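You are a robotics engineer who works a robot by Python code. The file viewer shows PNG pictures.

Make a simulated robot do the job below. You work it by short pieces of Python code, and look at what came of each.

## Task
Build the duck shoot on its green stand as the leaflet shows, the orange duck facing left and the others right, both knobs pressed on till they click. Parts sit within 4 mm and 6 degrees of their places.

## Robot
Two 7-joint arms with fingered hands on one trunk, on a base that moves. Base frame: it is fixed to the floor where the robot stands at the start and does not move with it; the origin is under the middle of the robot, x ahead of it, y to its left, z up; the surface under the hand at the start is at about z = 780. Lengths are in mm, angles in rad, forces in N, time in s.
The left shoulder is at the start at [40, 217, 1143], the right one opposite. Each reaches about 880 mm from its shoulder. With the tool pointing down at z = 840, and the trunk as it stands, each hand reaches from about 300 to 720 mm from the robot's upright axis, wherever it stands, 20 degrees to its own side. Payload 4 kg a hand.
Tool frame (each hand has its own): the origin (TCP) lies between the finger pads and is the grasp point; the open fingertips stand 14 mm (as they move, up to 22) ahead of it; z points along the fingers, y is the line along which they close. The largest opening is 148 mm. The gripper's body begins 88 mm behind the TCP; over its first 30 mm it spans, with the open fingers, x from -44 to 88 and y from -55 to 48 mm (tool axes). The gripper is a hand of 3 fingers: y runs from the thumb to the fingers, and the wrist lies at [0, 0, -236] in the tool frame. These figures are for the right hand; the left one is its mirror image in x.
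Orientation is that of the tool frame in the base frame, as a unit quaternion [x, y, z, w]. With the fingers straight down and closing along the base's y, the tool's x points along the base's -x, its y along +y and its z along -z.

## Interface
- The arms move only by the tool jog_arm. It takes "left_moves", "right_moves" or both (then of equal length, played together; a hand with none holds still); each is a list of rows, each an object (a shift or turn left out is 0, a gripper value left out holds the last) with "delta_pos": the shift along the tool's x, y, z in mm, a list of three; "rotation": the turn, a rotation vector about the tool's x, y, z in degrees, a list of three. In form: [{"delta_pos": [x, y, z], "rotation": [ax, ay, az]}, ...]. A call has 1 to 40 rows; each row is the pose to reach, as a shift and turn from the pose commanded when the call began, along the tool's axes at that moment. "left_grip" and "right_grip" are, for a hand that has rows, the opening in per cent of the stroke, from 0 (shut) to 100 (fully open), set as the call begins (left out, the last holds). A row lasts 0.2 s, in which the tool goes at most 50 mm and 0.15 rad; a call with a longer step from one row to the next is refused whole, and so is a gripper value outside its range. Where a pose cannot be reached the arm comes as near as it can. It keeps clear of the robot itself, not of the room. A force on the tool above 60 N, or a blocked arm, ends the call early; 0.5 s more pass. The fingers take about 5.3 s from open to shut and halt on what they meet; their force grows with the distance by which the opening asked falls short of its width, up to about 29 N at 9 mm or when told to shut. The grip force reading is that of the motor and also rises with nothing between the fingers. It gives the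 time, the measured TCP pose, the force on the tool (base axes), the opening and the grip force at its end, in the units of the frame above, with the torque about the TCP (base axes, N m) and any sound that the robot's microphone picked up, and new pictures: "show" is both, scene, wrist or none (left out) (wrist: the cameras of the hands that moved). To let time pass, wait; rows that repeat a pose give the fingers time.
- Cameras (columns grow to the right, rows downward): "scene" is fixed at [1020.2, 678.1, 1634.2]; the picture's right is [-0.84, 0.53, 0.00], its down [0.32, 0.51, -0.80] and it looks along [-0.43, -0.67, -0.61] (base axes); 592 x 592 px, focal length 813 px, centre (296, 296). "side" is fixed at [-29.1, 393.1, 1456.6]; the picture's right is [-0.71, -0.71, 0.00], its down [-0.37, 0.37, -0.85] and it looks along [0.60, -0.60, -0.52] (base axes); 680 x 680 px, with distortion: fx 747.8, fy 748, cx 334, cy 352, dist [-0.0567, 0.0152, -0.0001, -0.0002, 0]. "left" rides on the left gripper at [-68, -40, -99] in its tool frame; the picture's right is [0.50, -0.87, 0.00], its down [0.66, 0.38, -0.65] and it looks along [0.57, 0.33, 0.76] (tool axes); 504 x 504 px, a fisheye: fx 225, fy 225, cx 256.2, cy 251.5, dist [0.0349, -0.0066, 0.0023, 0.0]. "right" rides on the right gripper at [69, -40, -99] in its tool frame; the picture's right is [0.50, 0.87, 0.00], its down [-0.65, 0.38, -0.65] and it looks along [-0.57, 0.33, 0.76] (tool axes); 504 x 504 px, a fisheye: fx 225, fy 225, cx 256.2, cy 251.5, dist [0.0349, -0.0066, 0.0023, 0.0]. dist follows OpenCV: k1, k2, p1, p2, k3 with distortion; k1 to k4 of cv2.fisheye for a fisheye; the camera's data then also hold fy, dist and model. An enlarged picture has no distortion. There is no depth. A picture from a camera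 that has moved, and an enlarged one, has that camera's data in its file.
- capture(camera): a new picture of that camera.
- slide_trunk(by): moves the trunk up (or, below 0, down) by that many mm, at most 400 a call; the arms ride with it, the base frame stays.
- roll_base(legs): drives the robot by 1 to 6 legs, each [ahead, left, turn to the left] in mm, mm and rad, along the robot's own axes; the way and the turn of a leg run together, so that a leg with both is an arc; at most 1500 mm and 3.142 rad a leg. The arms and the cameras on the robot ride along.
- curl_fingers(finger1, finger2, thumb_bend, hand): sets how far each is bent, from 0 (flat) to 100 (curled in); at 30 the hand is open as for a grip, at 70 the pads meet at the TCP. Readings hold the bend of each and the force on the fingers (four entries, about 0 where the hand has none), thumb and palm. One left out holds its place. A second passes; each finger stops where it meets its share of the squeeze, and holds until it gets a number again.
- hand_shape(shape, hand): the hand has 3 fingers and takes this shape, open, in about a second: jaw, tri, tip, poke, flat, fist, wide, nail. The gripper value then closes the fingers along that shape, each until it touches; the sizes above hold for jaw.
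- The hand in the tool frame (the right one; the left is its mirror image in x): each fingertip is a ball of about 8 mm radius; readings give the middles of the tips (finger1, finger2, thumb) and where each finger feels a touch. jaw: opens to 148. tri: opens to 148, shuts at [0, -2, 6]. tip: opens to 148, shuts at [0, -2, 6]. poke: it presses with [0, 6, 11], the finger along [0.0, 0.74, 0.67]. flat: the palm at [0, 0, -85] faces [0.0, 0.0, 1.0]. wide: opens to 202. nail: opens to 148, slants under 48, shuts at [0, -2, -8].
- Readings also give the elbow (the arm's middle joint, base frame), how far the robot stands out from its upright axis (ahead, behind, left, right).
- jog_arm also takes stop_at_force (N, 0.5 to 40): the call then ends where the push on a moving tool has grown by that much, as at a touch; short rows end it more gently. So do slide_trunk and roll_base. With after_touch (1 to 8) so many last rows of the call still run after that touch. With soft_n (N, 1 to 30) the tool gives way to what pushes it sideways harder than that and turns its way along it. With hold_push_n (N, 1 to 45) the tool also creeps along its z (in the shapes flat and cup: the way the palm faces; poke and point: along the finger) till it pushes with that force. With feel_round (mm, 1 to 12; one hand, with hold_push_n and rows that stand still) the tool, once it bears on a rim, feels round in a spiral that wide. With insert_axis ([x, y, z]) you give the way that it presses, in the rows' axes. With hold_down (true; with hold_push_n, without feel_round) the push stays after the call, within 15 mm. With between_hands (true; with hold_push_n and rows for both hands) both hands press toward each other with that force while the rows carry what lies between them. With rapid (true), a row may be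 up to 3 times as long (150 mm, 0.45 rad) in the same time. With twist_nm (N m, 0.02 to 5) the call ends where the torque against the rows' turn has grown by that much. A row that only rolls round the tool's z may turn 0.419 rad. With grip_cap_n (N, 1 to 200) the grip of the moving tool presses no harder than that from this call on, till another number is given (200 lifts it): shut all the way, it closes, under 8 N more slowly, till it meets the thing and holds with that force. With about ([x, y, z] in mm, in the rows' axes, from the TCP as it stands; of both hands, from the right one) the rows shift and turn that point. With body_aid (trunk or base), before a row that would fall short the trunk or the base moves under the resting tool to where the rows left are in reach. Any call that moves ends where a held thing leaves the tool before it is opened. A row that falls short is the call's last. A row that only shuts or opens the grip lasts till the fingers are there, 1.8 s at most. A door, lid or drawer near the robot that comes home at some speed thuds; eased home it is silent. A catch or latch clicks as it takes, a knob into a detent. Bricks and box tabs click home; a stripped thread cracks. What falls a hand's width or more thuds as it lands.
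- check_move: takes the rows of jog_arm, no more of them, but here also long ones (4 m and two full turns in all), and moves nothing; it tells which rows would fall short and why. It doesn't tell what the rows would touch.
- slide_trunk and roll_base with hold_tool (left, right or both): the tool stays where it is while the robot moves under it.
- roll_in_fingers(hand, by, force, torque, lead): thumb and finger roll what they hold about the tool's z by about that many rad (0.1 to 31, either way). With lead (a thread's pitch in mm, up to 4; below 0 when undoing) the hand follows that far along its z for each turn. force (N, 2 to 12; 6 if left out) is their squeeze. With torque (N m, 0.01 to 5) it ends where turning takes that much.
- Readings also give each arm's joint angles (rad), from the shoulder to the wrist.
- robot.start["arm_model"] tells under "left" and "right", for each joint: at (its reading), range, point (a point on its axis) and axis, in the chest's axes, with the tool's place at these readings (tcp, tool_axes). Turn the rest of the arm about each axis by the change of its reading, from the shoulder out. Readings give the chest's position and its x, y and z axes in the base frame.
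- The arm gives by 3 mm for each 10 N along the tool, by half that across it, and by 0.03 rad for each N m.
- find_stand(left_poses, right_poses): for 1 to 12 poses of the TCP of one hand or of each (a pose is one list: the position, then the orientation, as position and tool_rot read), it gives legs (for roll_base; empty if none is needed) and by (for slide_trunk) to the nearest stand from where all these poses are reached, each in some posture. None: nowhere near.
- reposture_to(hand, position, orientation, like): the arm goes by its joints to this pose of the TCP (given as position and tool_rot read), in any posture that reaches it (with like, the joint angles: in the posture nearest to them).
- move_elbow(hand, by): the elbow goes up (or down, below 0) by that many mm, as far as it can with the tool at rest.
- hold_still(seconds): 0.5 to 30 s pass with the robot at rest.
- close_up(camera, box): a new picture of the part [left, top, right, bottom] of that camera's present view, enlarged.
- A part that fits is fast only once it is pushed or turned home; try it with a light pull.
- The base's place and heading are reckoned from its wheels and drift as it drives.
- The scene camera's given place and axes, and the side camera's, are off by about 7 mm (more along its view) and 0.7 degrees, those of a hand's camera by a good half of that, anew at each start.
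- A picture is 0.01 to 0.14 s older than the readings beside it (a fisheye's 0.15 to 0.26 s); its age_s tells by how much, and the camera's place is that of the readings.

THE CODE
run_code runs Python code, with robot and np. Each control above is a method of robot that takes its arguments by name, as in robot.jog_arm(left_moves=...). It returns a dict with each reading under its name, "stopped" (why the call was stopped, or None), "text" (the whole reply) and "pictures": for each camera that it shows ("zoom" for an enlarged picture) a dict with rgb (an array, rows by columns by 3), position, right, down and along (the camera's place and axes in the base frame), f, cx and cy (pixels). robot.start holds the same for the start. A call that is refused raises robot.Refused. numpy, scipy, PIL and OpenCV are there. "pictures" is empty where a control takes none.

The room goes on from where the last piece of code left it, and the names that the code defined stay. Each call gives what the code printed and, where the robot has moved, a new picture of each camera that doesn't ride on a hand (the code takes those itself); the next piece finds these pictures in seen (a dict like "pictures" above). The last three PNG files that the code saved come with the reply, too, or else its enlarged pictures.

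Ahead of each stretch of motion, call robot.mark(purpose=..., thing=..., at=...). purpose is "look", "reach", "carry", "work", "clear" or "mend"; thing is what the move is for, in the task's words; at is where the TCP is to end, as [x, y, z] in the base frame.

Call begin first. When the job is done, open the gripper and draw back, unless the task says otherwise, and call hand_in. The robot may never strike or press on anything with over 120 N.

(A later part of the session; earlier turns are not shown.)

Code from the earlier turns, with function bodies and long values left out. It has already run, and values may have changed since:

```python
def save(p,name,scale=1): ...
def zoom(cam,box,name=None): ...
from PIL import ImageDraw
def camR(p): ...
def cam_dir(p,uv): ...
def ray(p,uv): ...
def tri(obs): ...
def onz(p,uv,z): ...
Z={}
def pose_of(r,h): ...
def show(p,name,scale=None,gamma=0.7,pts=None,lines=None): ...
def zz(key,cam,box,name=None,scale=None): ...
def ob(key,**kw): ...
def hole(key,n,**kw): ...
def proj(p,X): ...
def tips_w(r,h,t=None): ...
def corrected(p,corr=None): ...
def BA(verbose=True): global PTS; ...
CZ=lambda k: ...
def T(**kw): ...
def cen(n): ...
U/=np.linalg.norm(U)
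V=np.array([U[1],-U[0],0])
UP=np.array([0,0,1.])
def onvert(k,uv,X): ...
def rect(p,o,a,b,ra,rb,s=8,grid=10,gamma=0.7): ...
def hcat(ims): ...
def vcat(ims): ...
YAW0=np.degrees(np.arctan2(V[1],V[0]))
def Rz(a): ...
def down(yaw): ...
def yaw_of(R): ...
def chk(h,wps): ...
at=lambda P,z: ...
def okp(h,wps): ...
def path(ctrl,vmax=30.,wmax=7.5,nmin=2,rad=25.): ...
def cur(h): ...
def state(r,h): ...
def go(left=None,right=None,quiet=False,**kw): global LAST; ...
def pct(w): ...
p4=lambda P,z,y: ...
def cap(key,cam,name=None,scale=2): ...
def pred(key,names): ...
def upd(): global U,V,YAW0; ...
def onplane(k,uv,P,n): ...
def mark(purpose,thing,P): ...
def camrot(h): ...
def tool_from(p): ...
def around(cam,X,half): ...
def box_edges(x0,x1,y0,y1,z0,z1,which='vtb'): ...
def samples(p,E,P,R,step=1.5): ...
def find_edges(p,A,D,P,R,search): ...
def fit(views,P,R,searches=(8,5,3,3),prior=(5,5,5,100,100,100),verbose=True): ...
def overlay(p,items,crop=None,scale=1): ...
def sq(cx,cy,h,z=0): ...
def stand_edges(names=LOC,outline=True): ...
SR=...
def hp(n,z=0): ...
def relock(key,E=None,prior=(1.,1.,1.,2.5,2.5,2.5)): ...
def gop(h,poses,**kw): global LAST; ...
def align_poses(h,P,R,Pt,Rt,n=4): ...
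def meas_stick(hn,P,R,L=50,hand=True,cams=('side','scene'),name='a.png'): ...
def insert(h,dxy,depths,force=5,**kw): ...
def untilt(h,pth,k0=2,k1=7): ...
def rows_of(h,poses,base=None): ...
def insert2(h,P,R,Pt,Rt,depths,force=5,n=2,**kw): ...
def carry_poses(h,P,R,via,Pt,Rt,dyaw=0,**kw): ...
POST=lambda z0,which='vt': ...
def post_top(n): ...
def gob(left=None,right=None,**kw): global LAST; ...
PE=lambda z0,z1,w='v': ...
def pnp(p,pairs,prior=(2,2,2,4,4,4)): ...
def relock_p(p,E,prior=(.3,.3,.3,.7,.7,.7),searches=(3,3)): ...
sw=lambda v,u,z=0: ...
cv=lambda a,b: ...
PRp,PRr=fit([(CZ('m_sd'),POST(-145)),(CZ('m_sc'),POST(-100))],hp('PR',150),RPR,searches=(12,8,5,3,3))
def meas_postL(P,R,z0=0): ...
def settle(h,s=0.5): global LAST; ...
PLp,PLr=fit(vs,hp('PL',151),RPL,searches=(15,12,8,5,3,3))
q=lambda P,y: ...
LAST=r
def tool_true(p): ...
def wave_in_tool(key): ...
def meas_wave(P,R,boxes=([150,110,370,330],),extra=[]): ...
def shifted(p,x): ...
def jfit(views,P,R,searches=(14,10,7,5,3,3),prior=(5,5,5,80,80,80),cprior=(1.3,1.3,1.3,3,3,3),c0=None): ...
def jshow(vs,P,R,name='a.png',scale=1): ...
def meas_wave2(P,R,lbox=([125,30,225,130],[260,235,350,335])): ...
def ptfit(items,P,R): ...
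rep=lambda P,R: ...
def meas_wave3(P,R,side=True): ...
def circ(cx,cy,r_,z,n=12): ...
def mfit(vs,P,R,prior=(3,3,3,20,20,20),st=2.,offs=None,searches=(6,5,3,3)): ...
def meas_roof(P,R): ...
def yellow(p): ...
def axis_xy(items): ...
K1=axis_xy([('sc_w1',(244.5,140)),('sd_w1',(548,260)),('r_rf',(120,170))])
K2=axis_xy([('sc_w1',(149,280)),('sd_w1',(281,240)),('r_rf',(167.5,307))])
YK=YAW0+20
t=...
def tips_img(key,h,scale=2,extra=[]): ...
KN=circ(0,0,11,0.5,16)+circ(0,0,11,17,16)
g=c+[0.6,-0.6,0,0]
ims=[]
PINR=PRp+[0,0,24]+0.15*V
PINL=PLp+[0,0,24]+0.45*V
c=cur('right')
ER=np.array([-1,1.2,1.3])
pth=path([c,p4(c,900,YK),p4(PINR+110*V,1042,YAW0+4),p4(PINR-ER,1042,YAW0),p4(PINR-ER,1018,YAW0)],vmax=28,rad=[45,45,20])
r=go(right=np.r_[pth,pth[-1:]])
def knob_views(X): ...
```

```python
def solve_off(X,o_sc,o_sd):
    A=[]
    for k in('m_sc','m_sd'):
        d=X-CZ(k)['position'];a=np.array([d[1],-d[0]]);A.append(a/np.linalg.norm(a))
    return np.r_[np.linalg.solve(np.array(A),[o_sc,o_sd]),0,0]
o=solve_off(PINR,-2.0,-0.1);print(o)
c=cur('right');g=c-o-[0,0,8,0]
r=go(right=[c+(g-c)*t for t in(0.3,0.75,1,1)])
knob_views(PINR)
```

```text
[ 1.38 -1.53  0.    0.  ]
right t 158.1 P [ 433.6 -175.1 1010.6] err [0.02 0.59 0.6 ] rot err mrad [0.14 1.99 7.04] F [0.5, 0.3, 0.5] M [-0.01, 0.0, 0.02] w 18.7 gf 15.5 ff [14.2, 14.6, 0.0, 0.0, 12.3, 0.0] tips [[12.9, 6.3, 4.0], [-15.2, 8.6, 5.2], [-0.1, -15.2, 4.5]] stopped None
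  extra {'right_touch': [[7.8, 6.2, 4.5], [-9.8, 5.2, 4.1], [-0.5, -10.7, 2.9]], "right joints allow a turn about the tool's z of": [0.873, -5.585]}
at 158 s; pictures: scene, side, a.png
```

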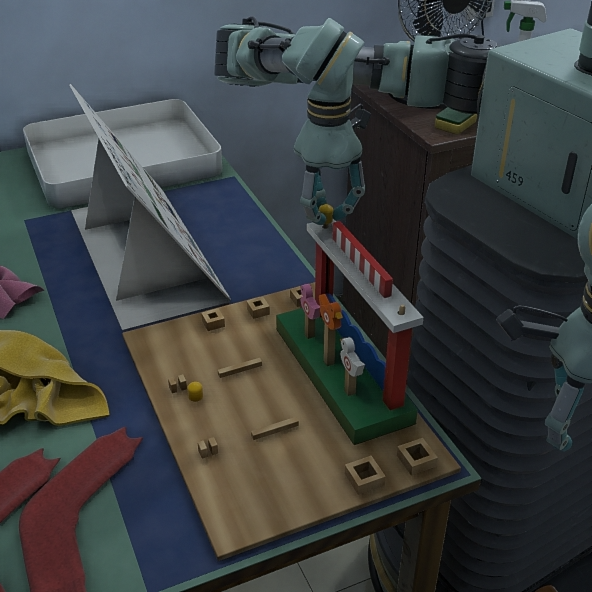

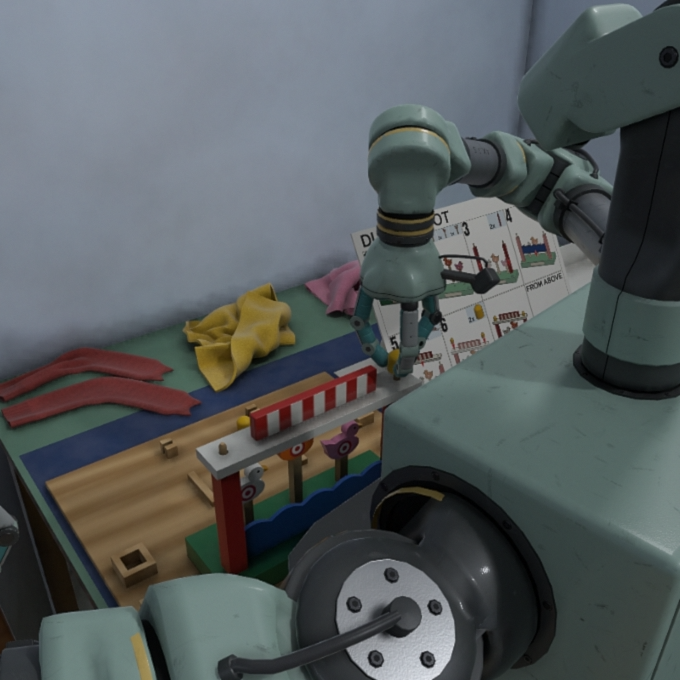

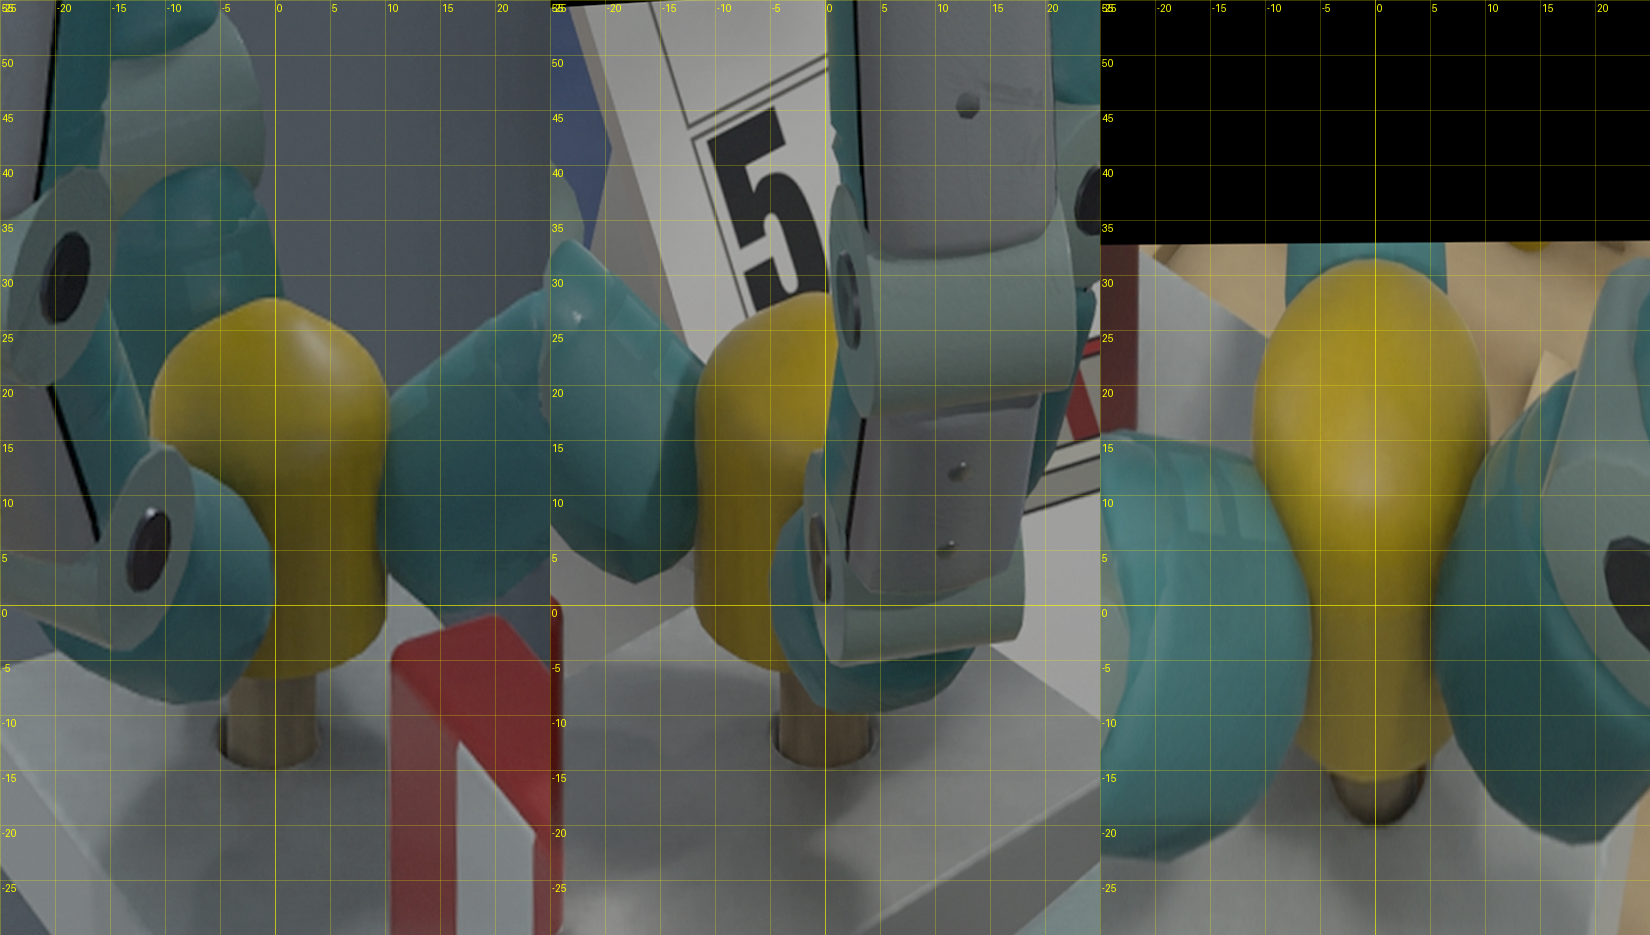

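```python
mark('work','first knob',at(PINR,998))
o=solve_off(PINR,-0.2,-0.6)
r=insert('right',-0.8*o[:2],[1,2.5,4,6,8,10,12,13.5,15,16,17,18],force=14)
print(r['text'])
knob_views(PINR)
```

```text
right t 160.9 P [ 431.3 -173.2  998.3] err [-1.89  2.77  6.3 ] rot err mrad [ 1.99 -0.14  7.04] F [0.7, -0.3, 12.3] M [-0.02, 0.03, -0.01] w 18.9 gf 21.8 ff [19.9, 23.0, 0.0, 0.0, 20.0, 0.0] tips [[12.3, 7.5, 4.9], [-14.3, 9.0, 5.0], [-0.1, -13.8, 3.9]] stopped None
  extra {'right_touch': [[7.9, 5.7, 3.6], [-11.0, 5.4, 3.5], [-1.2, -9.5, 3.9]], 'heard': 'snap'}
went down 12.300000000000068
clock: 160.9
left_position: [451.8, 333.8, 1012.7]
left_tool_rot: [0.173, 0.985, -0.003, -0.001]
left_ft_force: [-0.1, -0.7, -0.4]
left_wrist_torque: [0.01, -0.01, -0.03]
left_gripper_width: 40.0
left_grip_force: 0.0
left_shape: jaw
left_bend: [60.0, 59.0, 59.0]
left_finger forces: [0.0, 0.0, 0.0, 0.1, 0.0, 0.0]
left_fingertips: [[-23.6, 14.1, 6.0], [23.8, 13.8, 5.9], [-0.1, -27.8, 5.0]]
left_joint angles: [2.047, 1.192, -1.766, 2.173, -1.979, 2.063, -1.635]
left_elbow: [272.2, 544.9, 1211.3]
right_position: [431.3, -173.2, 998.3]
right_tool_rot: [0.068, 0.998, 0.001, 0.0]
right_ft_force: [0.7, -0.3, 12.3]
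right_wrist_torque: [-0.02, 0.03, -0.01]
right_gripper_width: 18.9
right_grip_force: 21.8
right_shape: jaw
right_bend: [67.0, 66.0, 65.0]
right_finger forces: [19.9, 23.0, 0.0, 0.0, 20.0, 0.0]
right_fingertips: [[12.3, 7.5, 4.9], [-14.3, 9.0, 5.0], [-0.1, -13.8, 3.9]]
right_touch: [[7.9, 5.7, 3.6], [-11.0, 5.4, 3.5], [-1.2, -9.5, 3.9]]
right_joint angles: [1.567, 0.74, -1.192, 2.327, -2.175, 2.332, 2.466]
right_elbow: [413.3, -442.8, 1150.4]
right joints allow a turn about the tool's z of: [0.873, -5.585]
trunk travel left (down, up): [-313.0, 192.0]
robot x, y, heading: [84.1, 0.1, -0.008]
stands out: [444.0, 276.0, 616.0, 514.0]
chest position: [87.0, 0.5, 1143.0]
chest axes: [[1.0, -0.0012, -0.0029], [0.0012, 1.0, -0.0009], [0.0029, 0.0009, 1.0]]
heard: snap
at 161 s; pictures: scene, side, a.png
```

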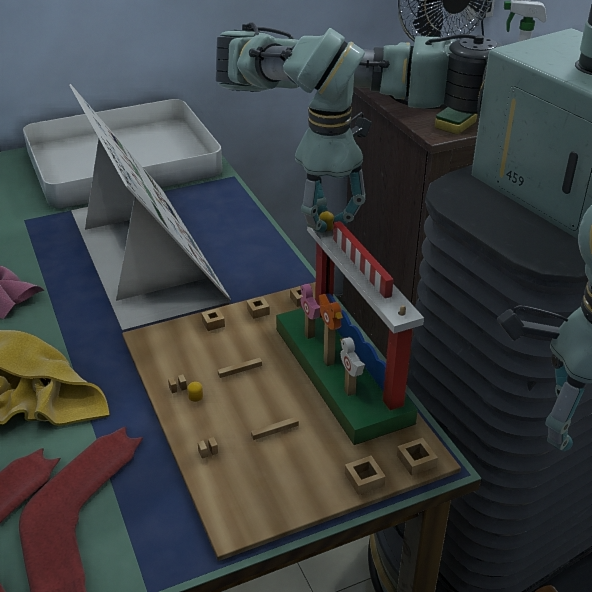

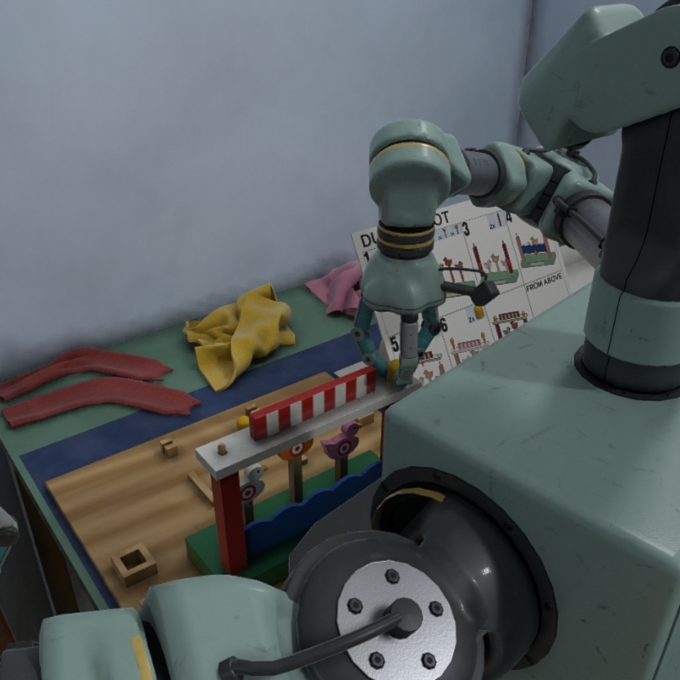

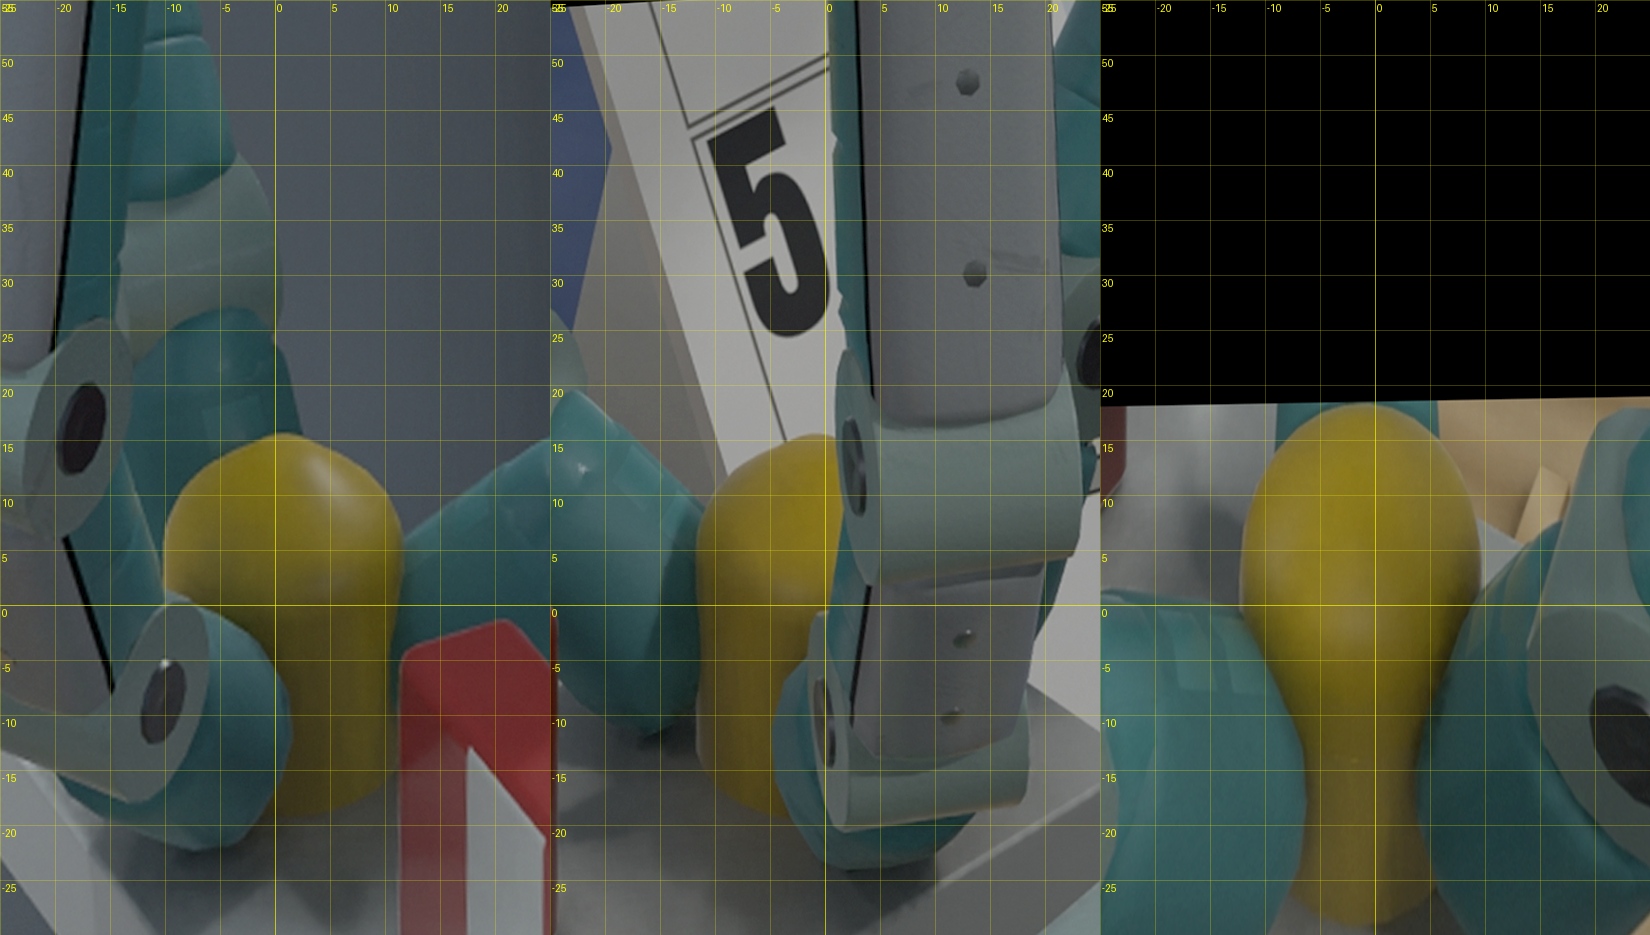

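```python
c=cur('right')
r=go(right=[c+[0,0,dz,0] for dz in(3,5.5,7,7,7,7)])
knob_views(PINR)
```

```text
right t 162.2 P [ 431.5 -174.  1000.1] err [-1.69  1.97  1.1 ] rot err mrad [0.29 3.99 7.04] F [0.4, -0.3, -1.3] M [0.03, 0.02, -0.01] w 18.9 gf 15.4 ff [15.0, 16.3, 0.0, 0.1, 13.3, 0.1] tips [[12.2, 8.6, 4.4], [-14.8, 9.4, 5.3], [-0.2, -14.6, 5.1]] stopped None
  extra {'left_mean force': [-0.27, -0.31, 0.24], 'right_mean force': [0.19, -0.31, -1.42], 'right_touch': [[7.5, 5.9, 4.6], [-10.9, 5.9, 4.1], [-1.6, -10.2, 3.2]], "right joints allow a turn about the tool's z of": [0.873, -5.585]}
at 162 s; pictures: scene, side, a.png
```

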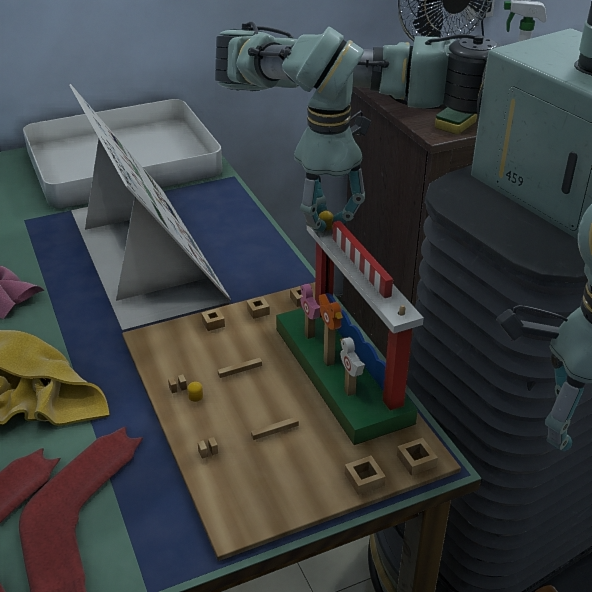

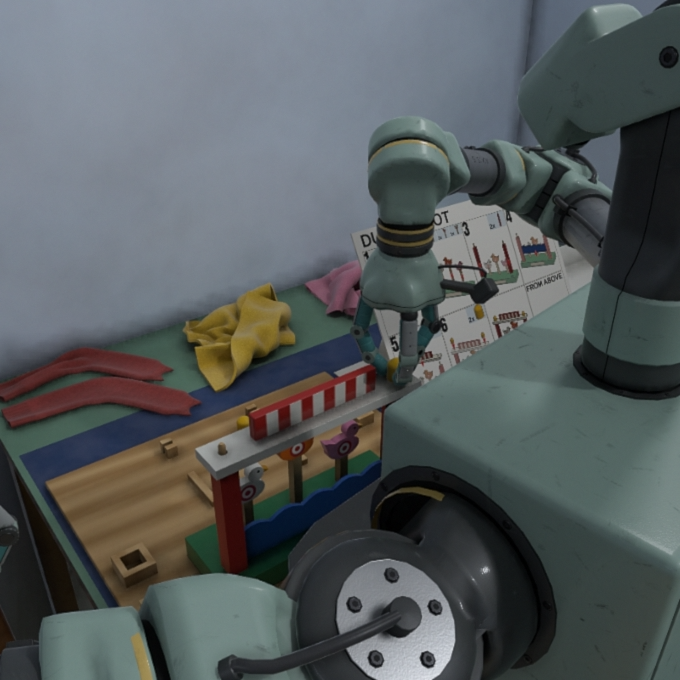

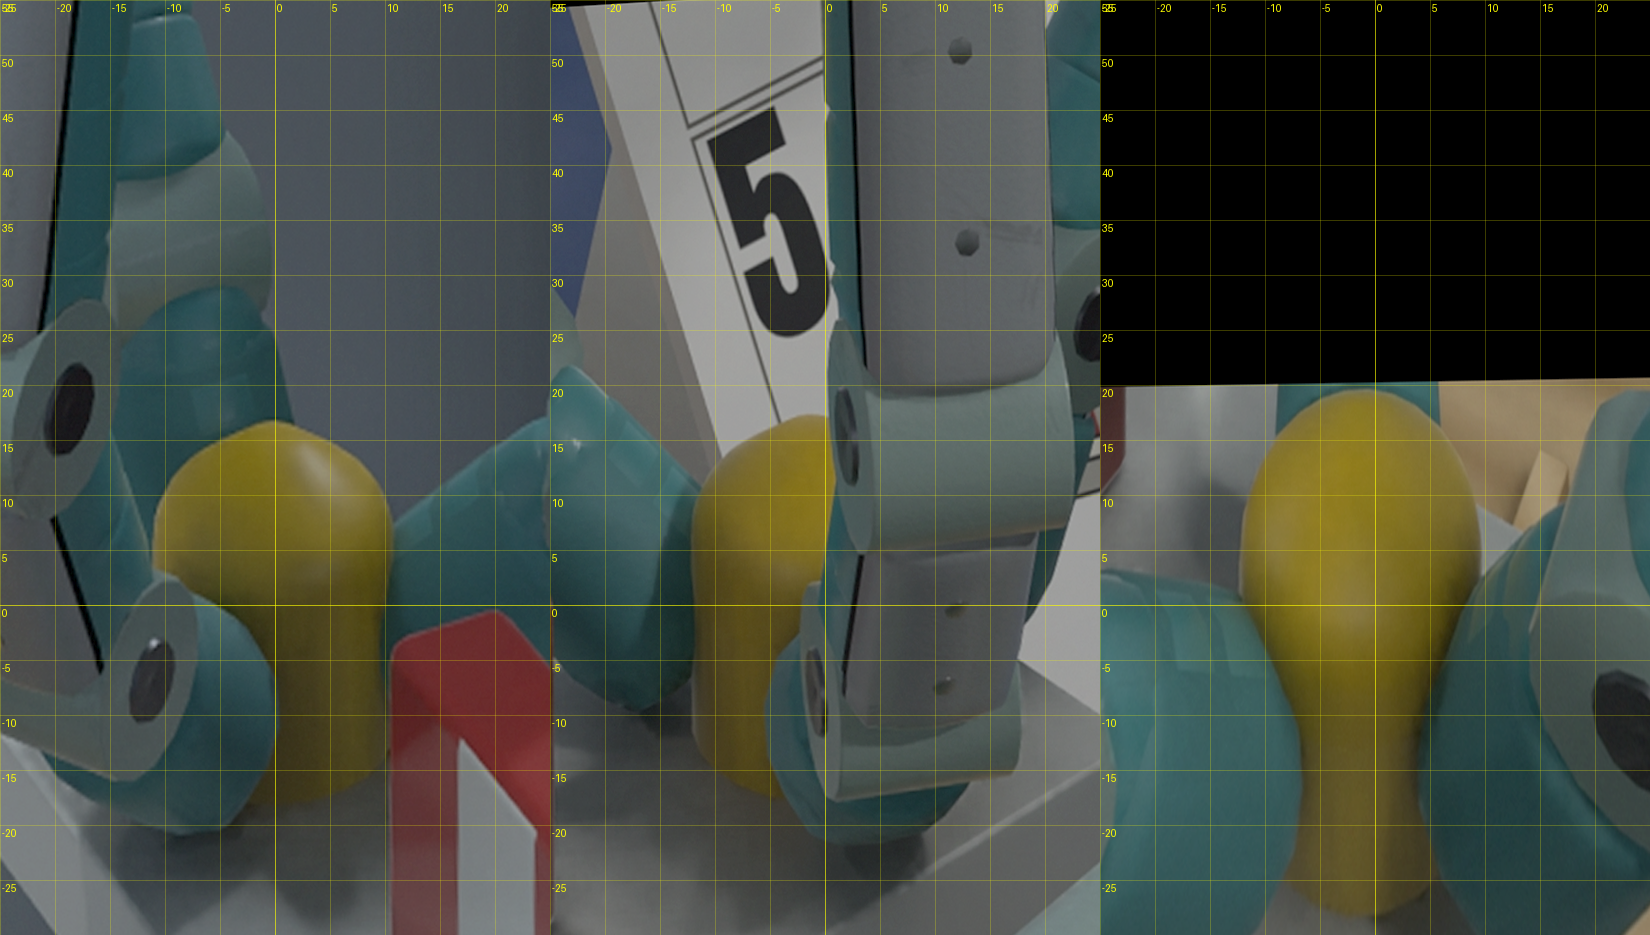

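```python
c=cur('right')
r=go(right=[c+[0,-0.2,-1.3,0],c+[0,-0.4,-2.6,0]])
c=cur('right');YK2=80;ER=np.array([-1.2,1.3,1.5]);g=at(K2,808)
t=okp('right',[(at(c,1045),YAW0),(at(g,950),YK2),(g,YK2),(at(g,930),YK2),(at(PINL+100*V-40*U,1045),60),(at(PINL,1045),YAW0+60),(at(PINL,992),YAW0+60)]);print(t);assert 'short' not in t
mark('clear','first knob',at(c,1045))
r=go(right=[c],right_grip=pct(38))
mark('reach','second knob',g)
r=go(right=path([c,p4(c,1052,YAW0),p4(c[:3]+120*V+10*U,1040,30),p4(g-ER,930,YK2),p4(g-ER,845,YK2)],vmax=30,rad=[18,50,45]))
print(r['right_elbow'])
zz('m_r','right',[180,140,335,295]);zz('m_sc','scene',around('scene',at(K2,825),49))
hcat([tips_img('m_r','right',1.5,[(KN,at(K2,790),np.eye(3))]),tips_img('m_sc','right',1.3,[(KN,at(K2,790),np.eye(3))])]).save('a.png');print(tool_from(Z['m_r'])[0],K2)
```

```text
right t 163.0 P [ 431.8 -176.4  998.7] err [-1.39 -0.03  2.3 ] rot err mrad [2.14 1.85 7.04] F [0.6, -0.8, 0.4] M [-0.01, 0.05, -0.01] w 18.9 gf 15.2 ff [14.9, 16.2, 0.0, 0.0, 13.3, 0.0] tips [[12.2, 8.6, 4.4], [-14.8, 9.4, 5.3], [-0.2, -14.6, 5.1]] stopped None
  extra {'right_touch': [[8.5, 5.8, 4.0], [-11.4, 5.8, 4.5], [-0.7, -9.7, 2.9]], "right joints allow a turn about the tool's z of": [0.873, -5.585]}
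every row is in reach
right t 164.2 P [ 431.7 -175.9  998. ] err [-1.49  0.47  1.6 ] rot err mrad [0.14 1.99 7.04] F [-0.6, -0.2, 0.6] M [0.01, 0.01, 0.01] w 40.4 gf 0.1 ff [0.2, 0.1, 0.0, 0.0, 0.0, 0.0] tips [[23.1, 12.8, 5.1], [-24.1, 14.5, 5.5], [-0.6, -27.5, 5.2]] stopped None
  extra {'left_mean force': [-0.15, -0.21, -0.1], 'right_mean force': [-0.16, 0.11, 1.25], "right joints allow a turn about the tool's z of": [0.873, -5.585]}
right t 168.8 P [ 686.9 -139.6  845.8] err [-0.76  1.01  0.8 ] rot err mrad [ 1.29 -1.53  0.38] F [-0.2, 0.5, -0.4] M [0.01, 0.01, 0.02] w 38.3 gf 0.0 ff [0.0, 0.0, 0.1, 0.0, 0.0, 0.0] tips [[23.1, 12.8, 5.1], [-22.4, 13.0, 6.6], [0.7, -27.0, 5.7]] stopped None
  extra {"right joints allow a turn about the tool's z of": [2.793, -3.491]}
[474.4, -322.7, 1119.1]
[ 688.17 -138.57  848.37] [ 686.46 -139.31]
at 169 s; pictures: scene, side, a.png
```

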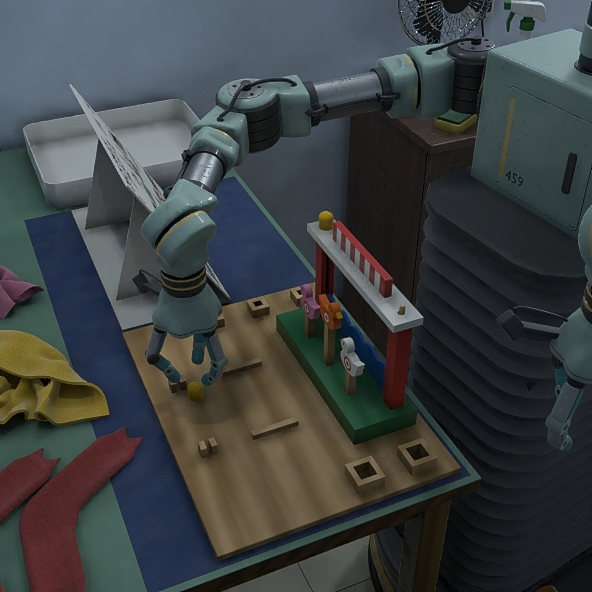

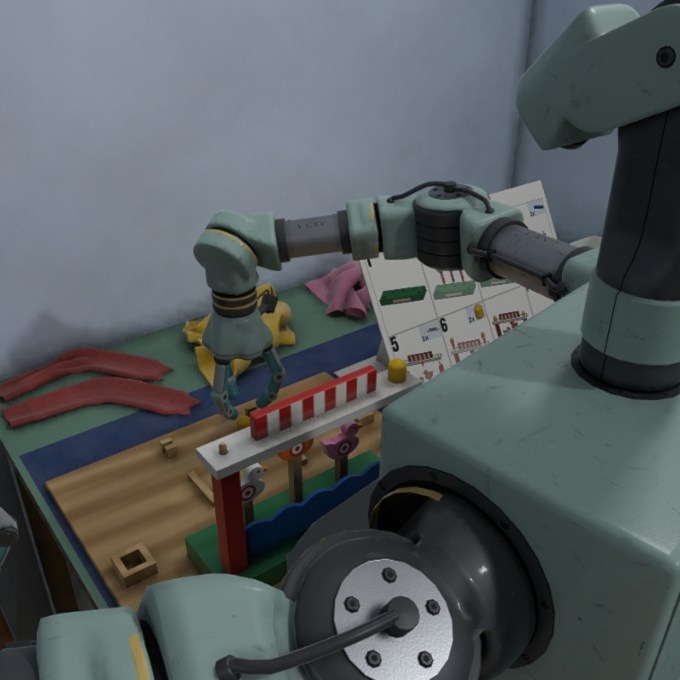

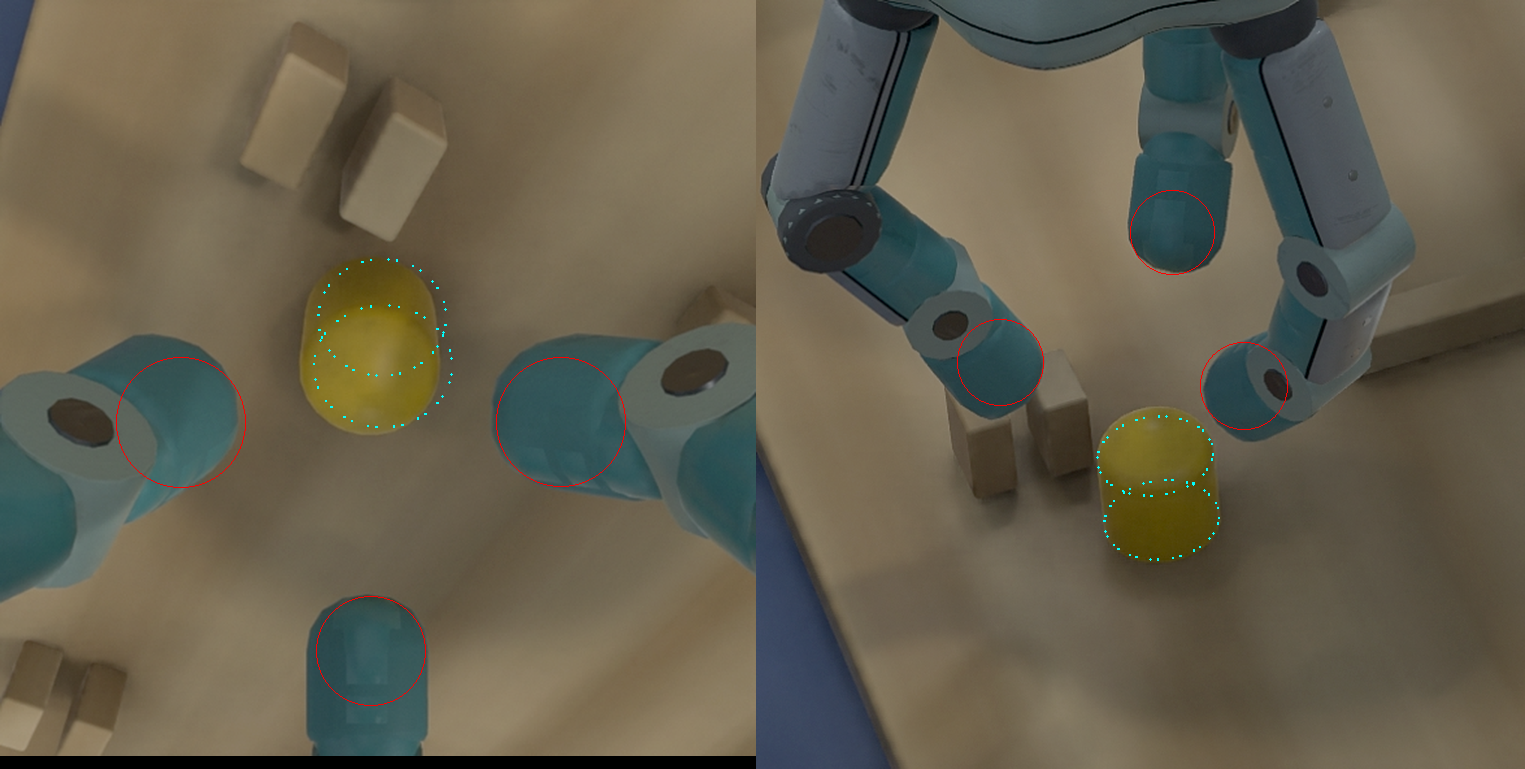

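```python
c=cur('right');g=c+[-0.3,0,0,0]
r=go(right=[p4(g,z,YK2) for z in(840,835,830,825,820,815,811,808.5,807)],stop_at_force=4)
assert not r['stopped']
r=go(right=[cur('right')],right_grip=0,grip_cap_n=22)
ff=r['right_finger forces'];assert min(ff[0],ff[1],ff[4])>8 and 16<r['right_gripper_width']<24
c=cur('right');ER=np.array([-0.5,0.8,1.3]);YL=YAW0+60
mark('carry','second knob',at(PINL,998))
pth=path([c,p4(c,900,YK2),p4(PINL+100*V-55*U,1045,YL+5),p4(PINL-ER,1045,YL),p4(PINL-ER,1016,YL)],vmax=28,rad=[45,45,20])
r=go(right=np.r_[pth,pth[-1:]])
knob_views(PINL)
```

```text
right t 171.1 P [ 686.5 -137.7  809.1] err [-0.86  2.91  2.1 ] rot err mrad [ 1.29 -1.53  3.2 ] F [-0.4, 0.1, 0.2] M [0.0, -0.02, 0.0] w 38.3 gf 0.0 ff [0.0, 0.0, 0.0, 0.0, 0.0, 0.1] tips [[23.1, 12.8, 5.1], [-22.4, 13.0, 6.6], [0.7, -27.0, 5.7]] stopped None
  extra {"right joints allow a turn about the tool's z of": [2.793, -3.491]}
right t 172.7 P [ 686.4 -137.9  809. ] err [-0.96  2.71  2.  ] rot err mrad [ 1.29 -1.53  0.38] F [0.4, 0.8, -0.3] M [-0.04, 0.04, 0.01] w 18.8 gf 22.0 ff [18.8, 18.2, 0.0, 0.1, 19.1, 0.0] tips [[15.2, 9.6, 5.0], [-13.2, 7.7, 4.5], [0.0, -12.4, 4.7]] stopped None
  extra {'left_mean force': [-0.12, -0.07, -0.06], 'right_mean force': [0.0, -0.07, 0.07], 'right_touch': [[10.4, 7.0, 3.2], [-9.0, 7.5, 2.8], [1.2, -8.1, 3.8]], "right joints allow a turn about the tool's z of": [2.793, -3.491]}
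right t 177.2 P [ 466.    52.4 1018.2] err [-1.52  1.36  2.2 ] rot err mrad [-2.72 -3.55  7.1 ] F [-0.4, 0.7, -0.5] M [0.02, -0.01, 0.0] w 18.8 gf 21.8 ff [19.8, 18.5, 0.1, 0.0, 18.2, 0.0] tips [[15.2, 9.6, 5.0], [-13.2, 7.7, 4.5], [0.0, -12.4, 4.7]] stopped None
  extra {'right_touch': [[11.8, 7.2, 3.1], [-8.7, 7.6, 3.0], [1.9, -7.8, 4.6]], "right joints allow a turn about the tool's z of": [1.745, -4.712]}
at 177 s; pictures: scene, side, a.png
```

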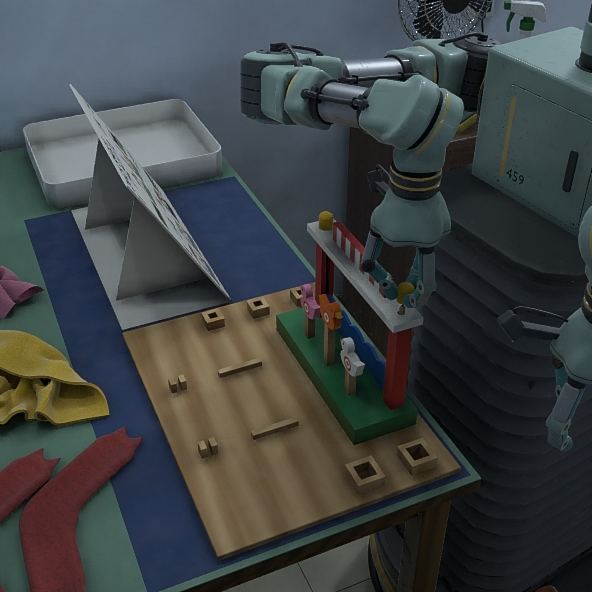

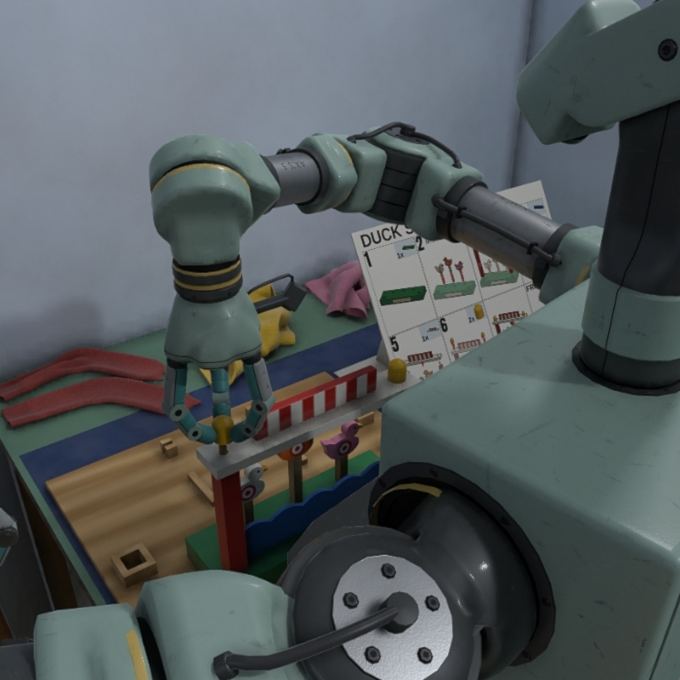

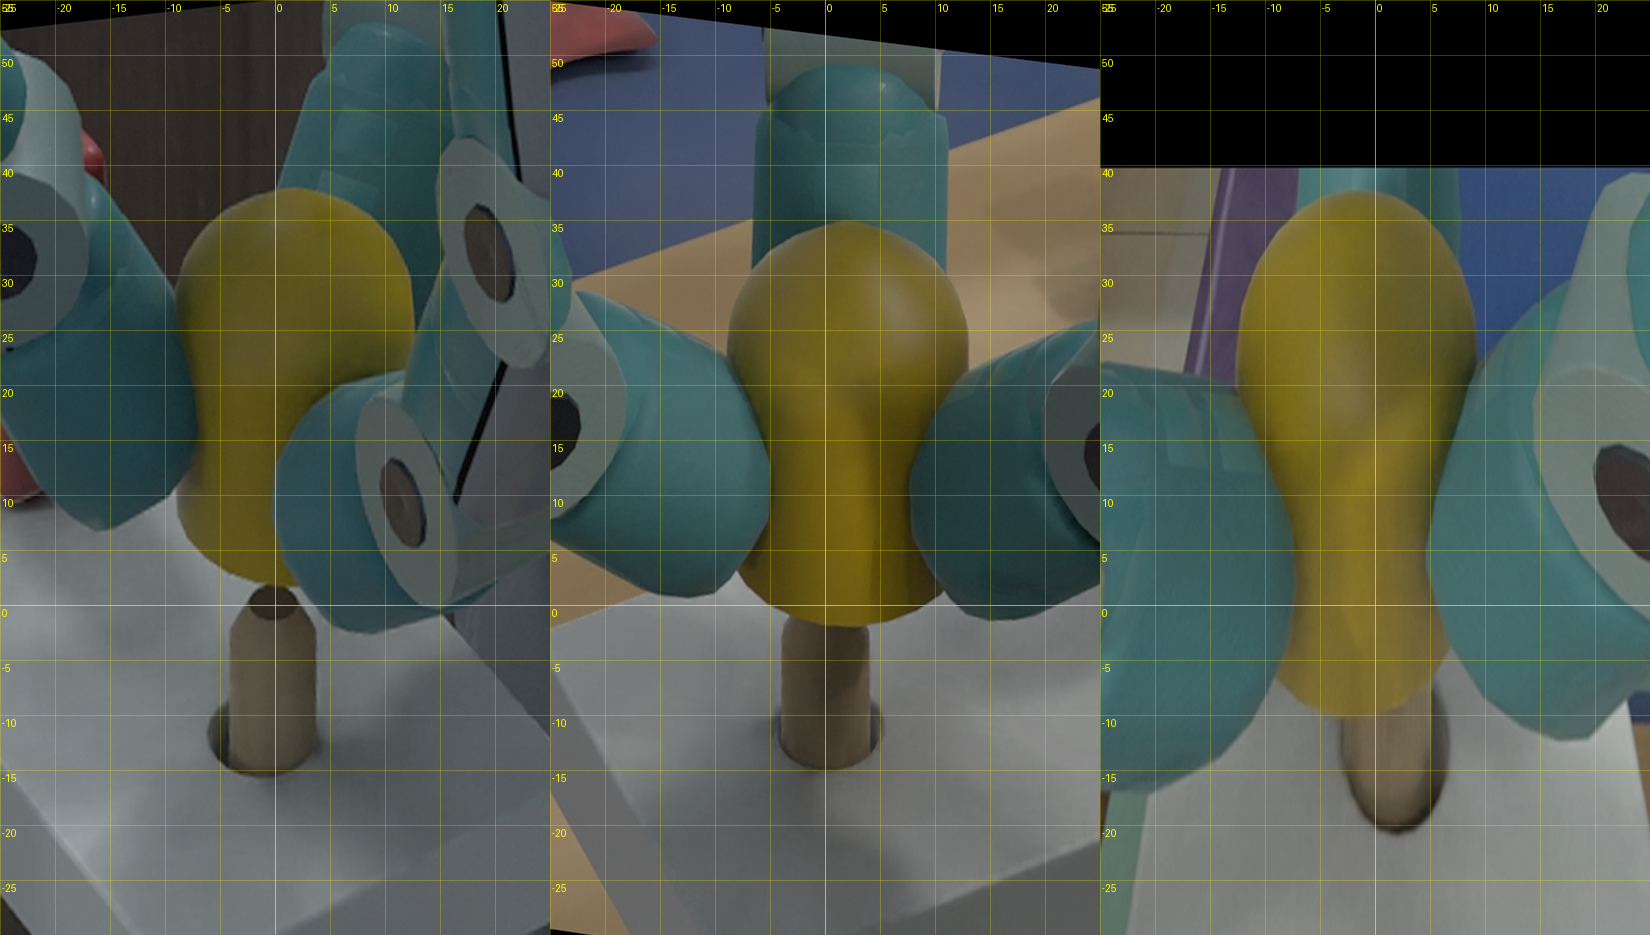

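```python
o=solve_off(PINL,1.95,2.1);print(o)
c=cur('right');g=c-o-[0,0,6,0]
r=go(right=[c+(g-c)*t for t in(0.3,0.75,1,1)])
knob_views(PINL)
```

```text
[-3.02 -0.48  0.    0.  ]
right t 178.2 P [ 469.8   53.4 1010.3] err [-0.75  1.88  0.3 ] rot err mrad [-2.72 -3.55  7.1 ] F [0.4, -0.6, 1.0] M [0.02, -0.01, 0.0] w 18.8 gf 22.2 ff [19.9, 18.8, 0.0, 0.0, 17.9, 0.0] tips [[13.9, 9.3, 4.6], [-13.2, 7.7, 4.5], [0.0, -12.4, 4.7]] stopped None
  extra {'right_touch': [[11.2, 7.1, 3.6], [-8.8, 6.1, 3.0], [1.5, -8.3, 3.8]], "right joints allow a turn about the tool's z of": [1.745, -4.712]}
at 178 s; pictures: scene, side, a.png
```

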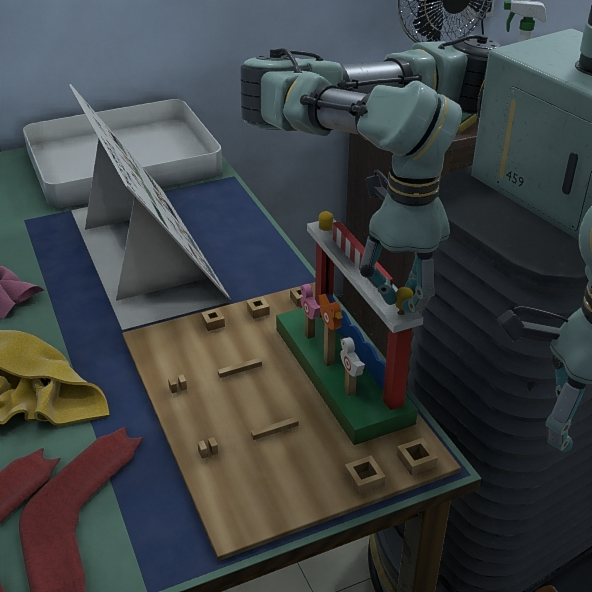

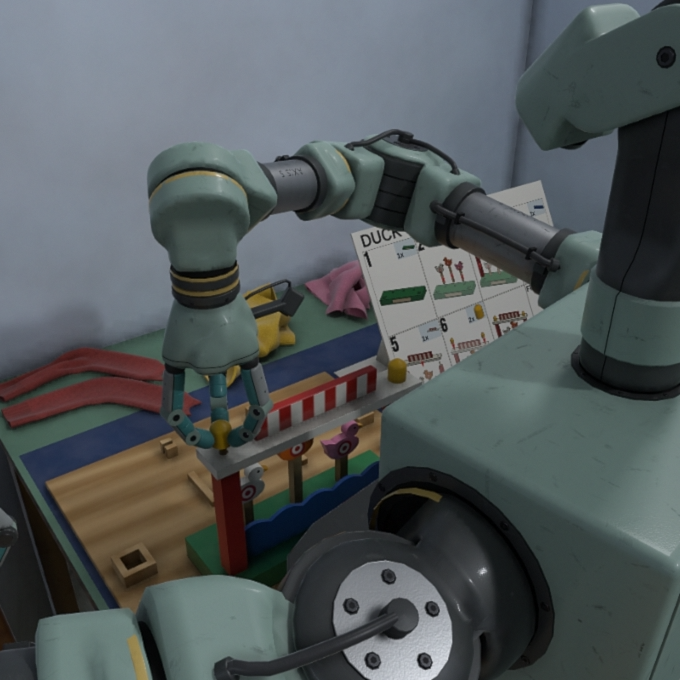

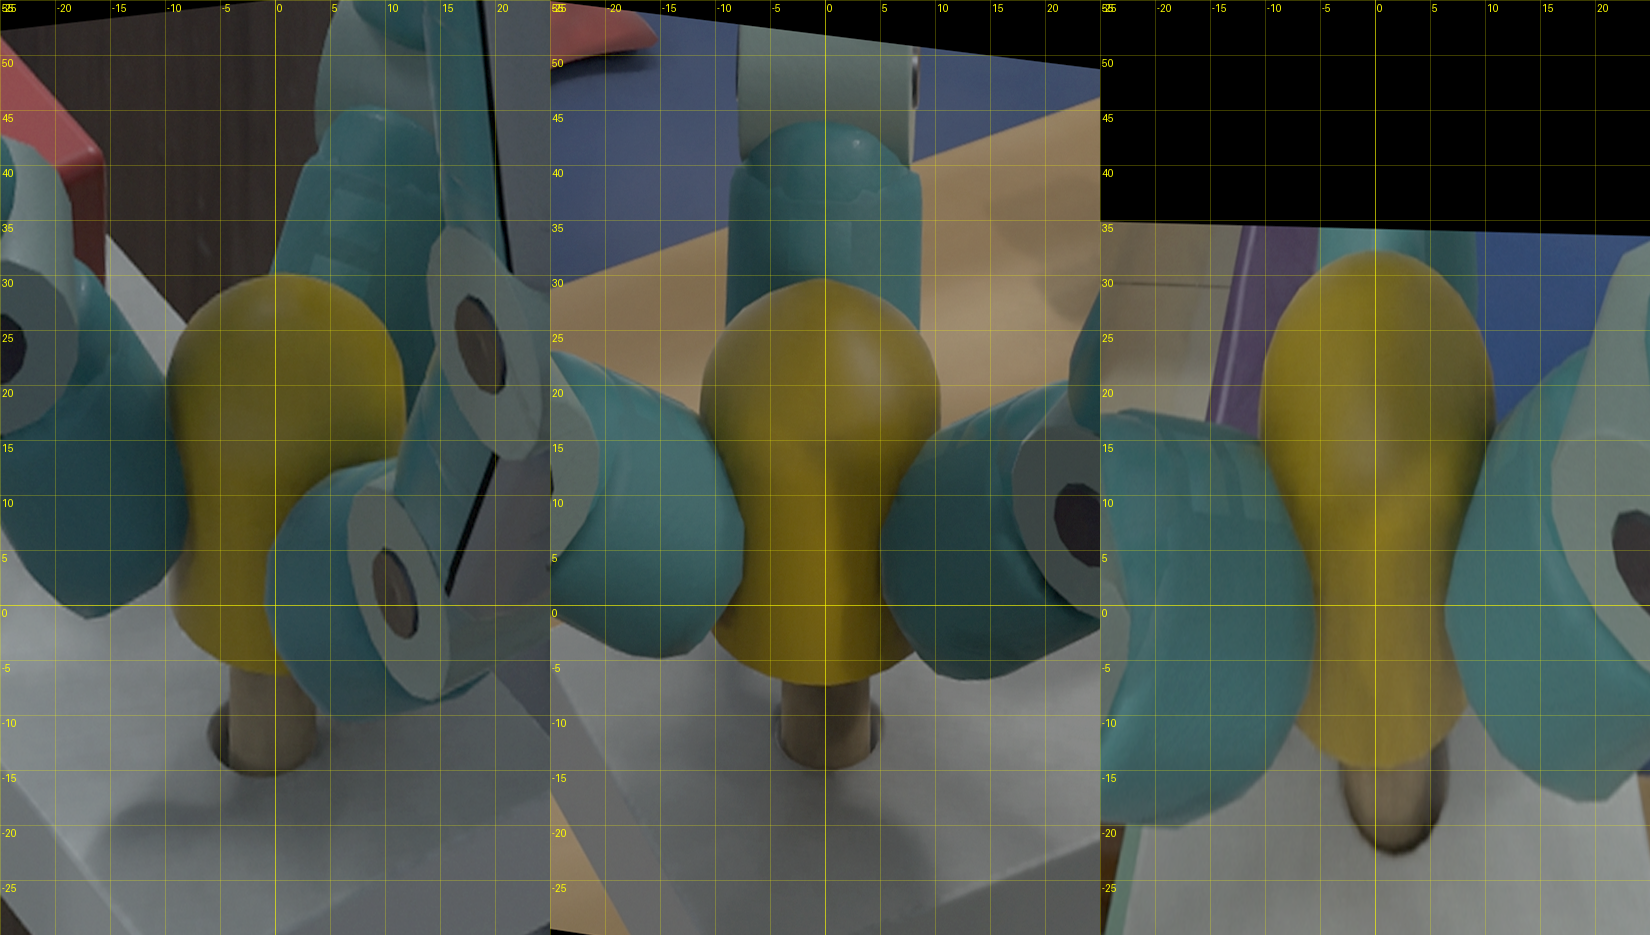

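```python
mark('work','second knob',at(PINL,998))
o=solve_off(PINL,1.2,-0.45);print(o)
r=insert('right',-o[:2],[0.3,1.2,2.5,4,6,8,10,12,13.5,15,16,17,18],force=14)
knob_views(PINL)
```

```text
[-0.7   1.02  0.    0.  ]
right t 180.9 P [469.1  50.7 998.3] err [-2.15  0.2   6.3 ] rot err mrad [ 1.75 -3.6   7.1 ] F [0.4, 0.2, 8.2] M [-0.04, 0.0, 0.02] w 19.0 gf 22.3 ff [21.2, 19.3, 0.0, 0.0, 19.1, 0.0] tips [[13.7, 8.6, 4.4], [-13.2, 7.7, 4.5], [0.5, -13.2, 4.1]] stopped None
  extra {'right_touch': [[9.9, 7.3, 3.6], [-8.7, 7.4, 2.6], [1.2, -7.7, 3.5]], 'heard': 'snap'}
went down 12.0
at 181 s; pictures: scene, side, a.png
```

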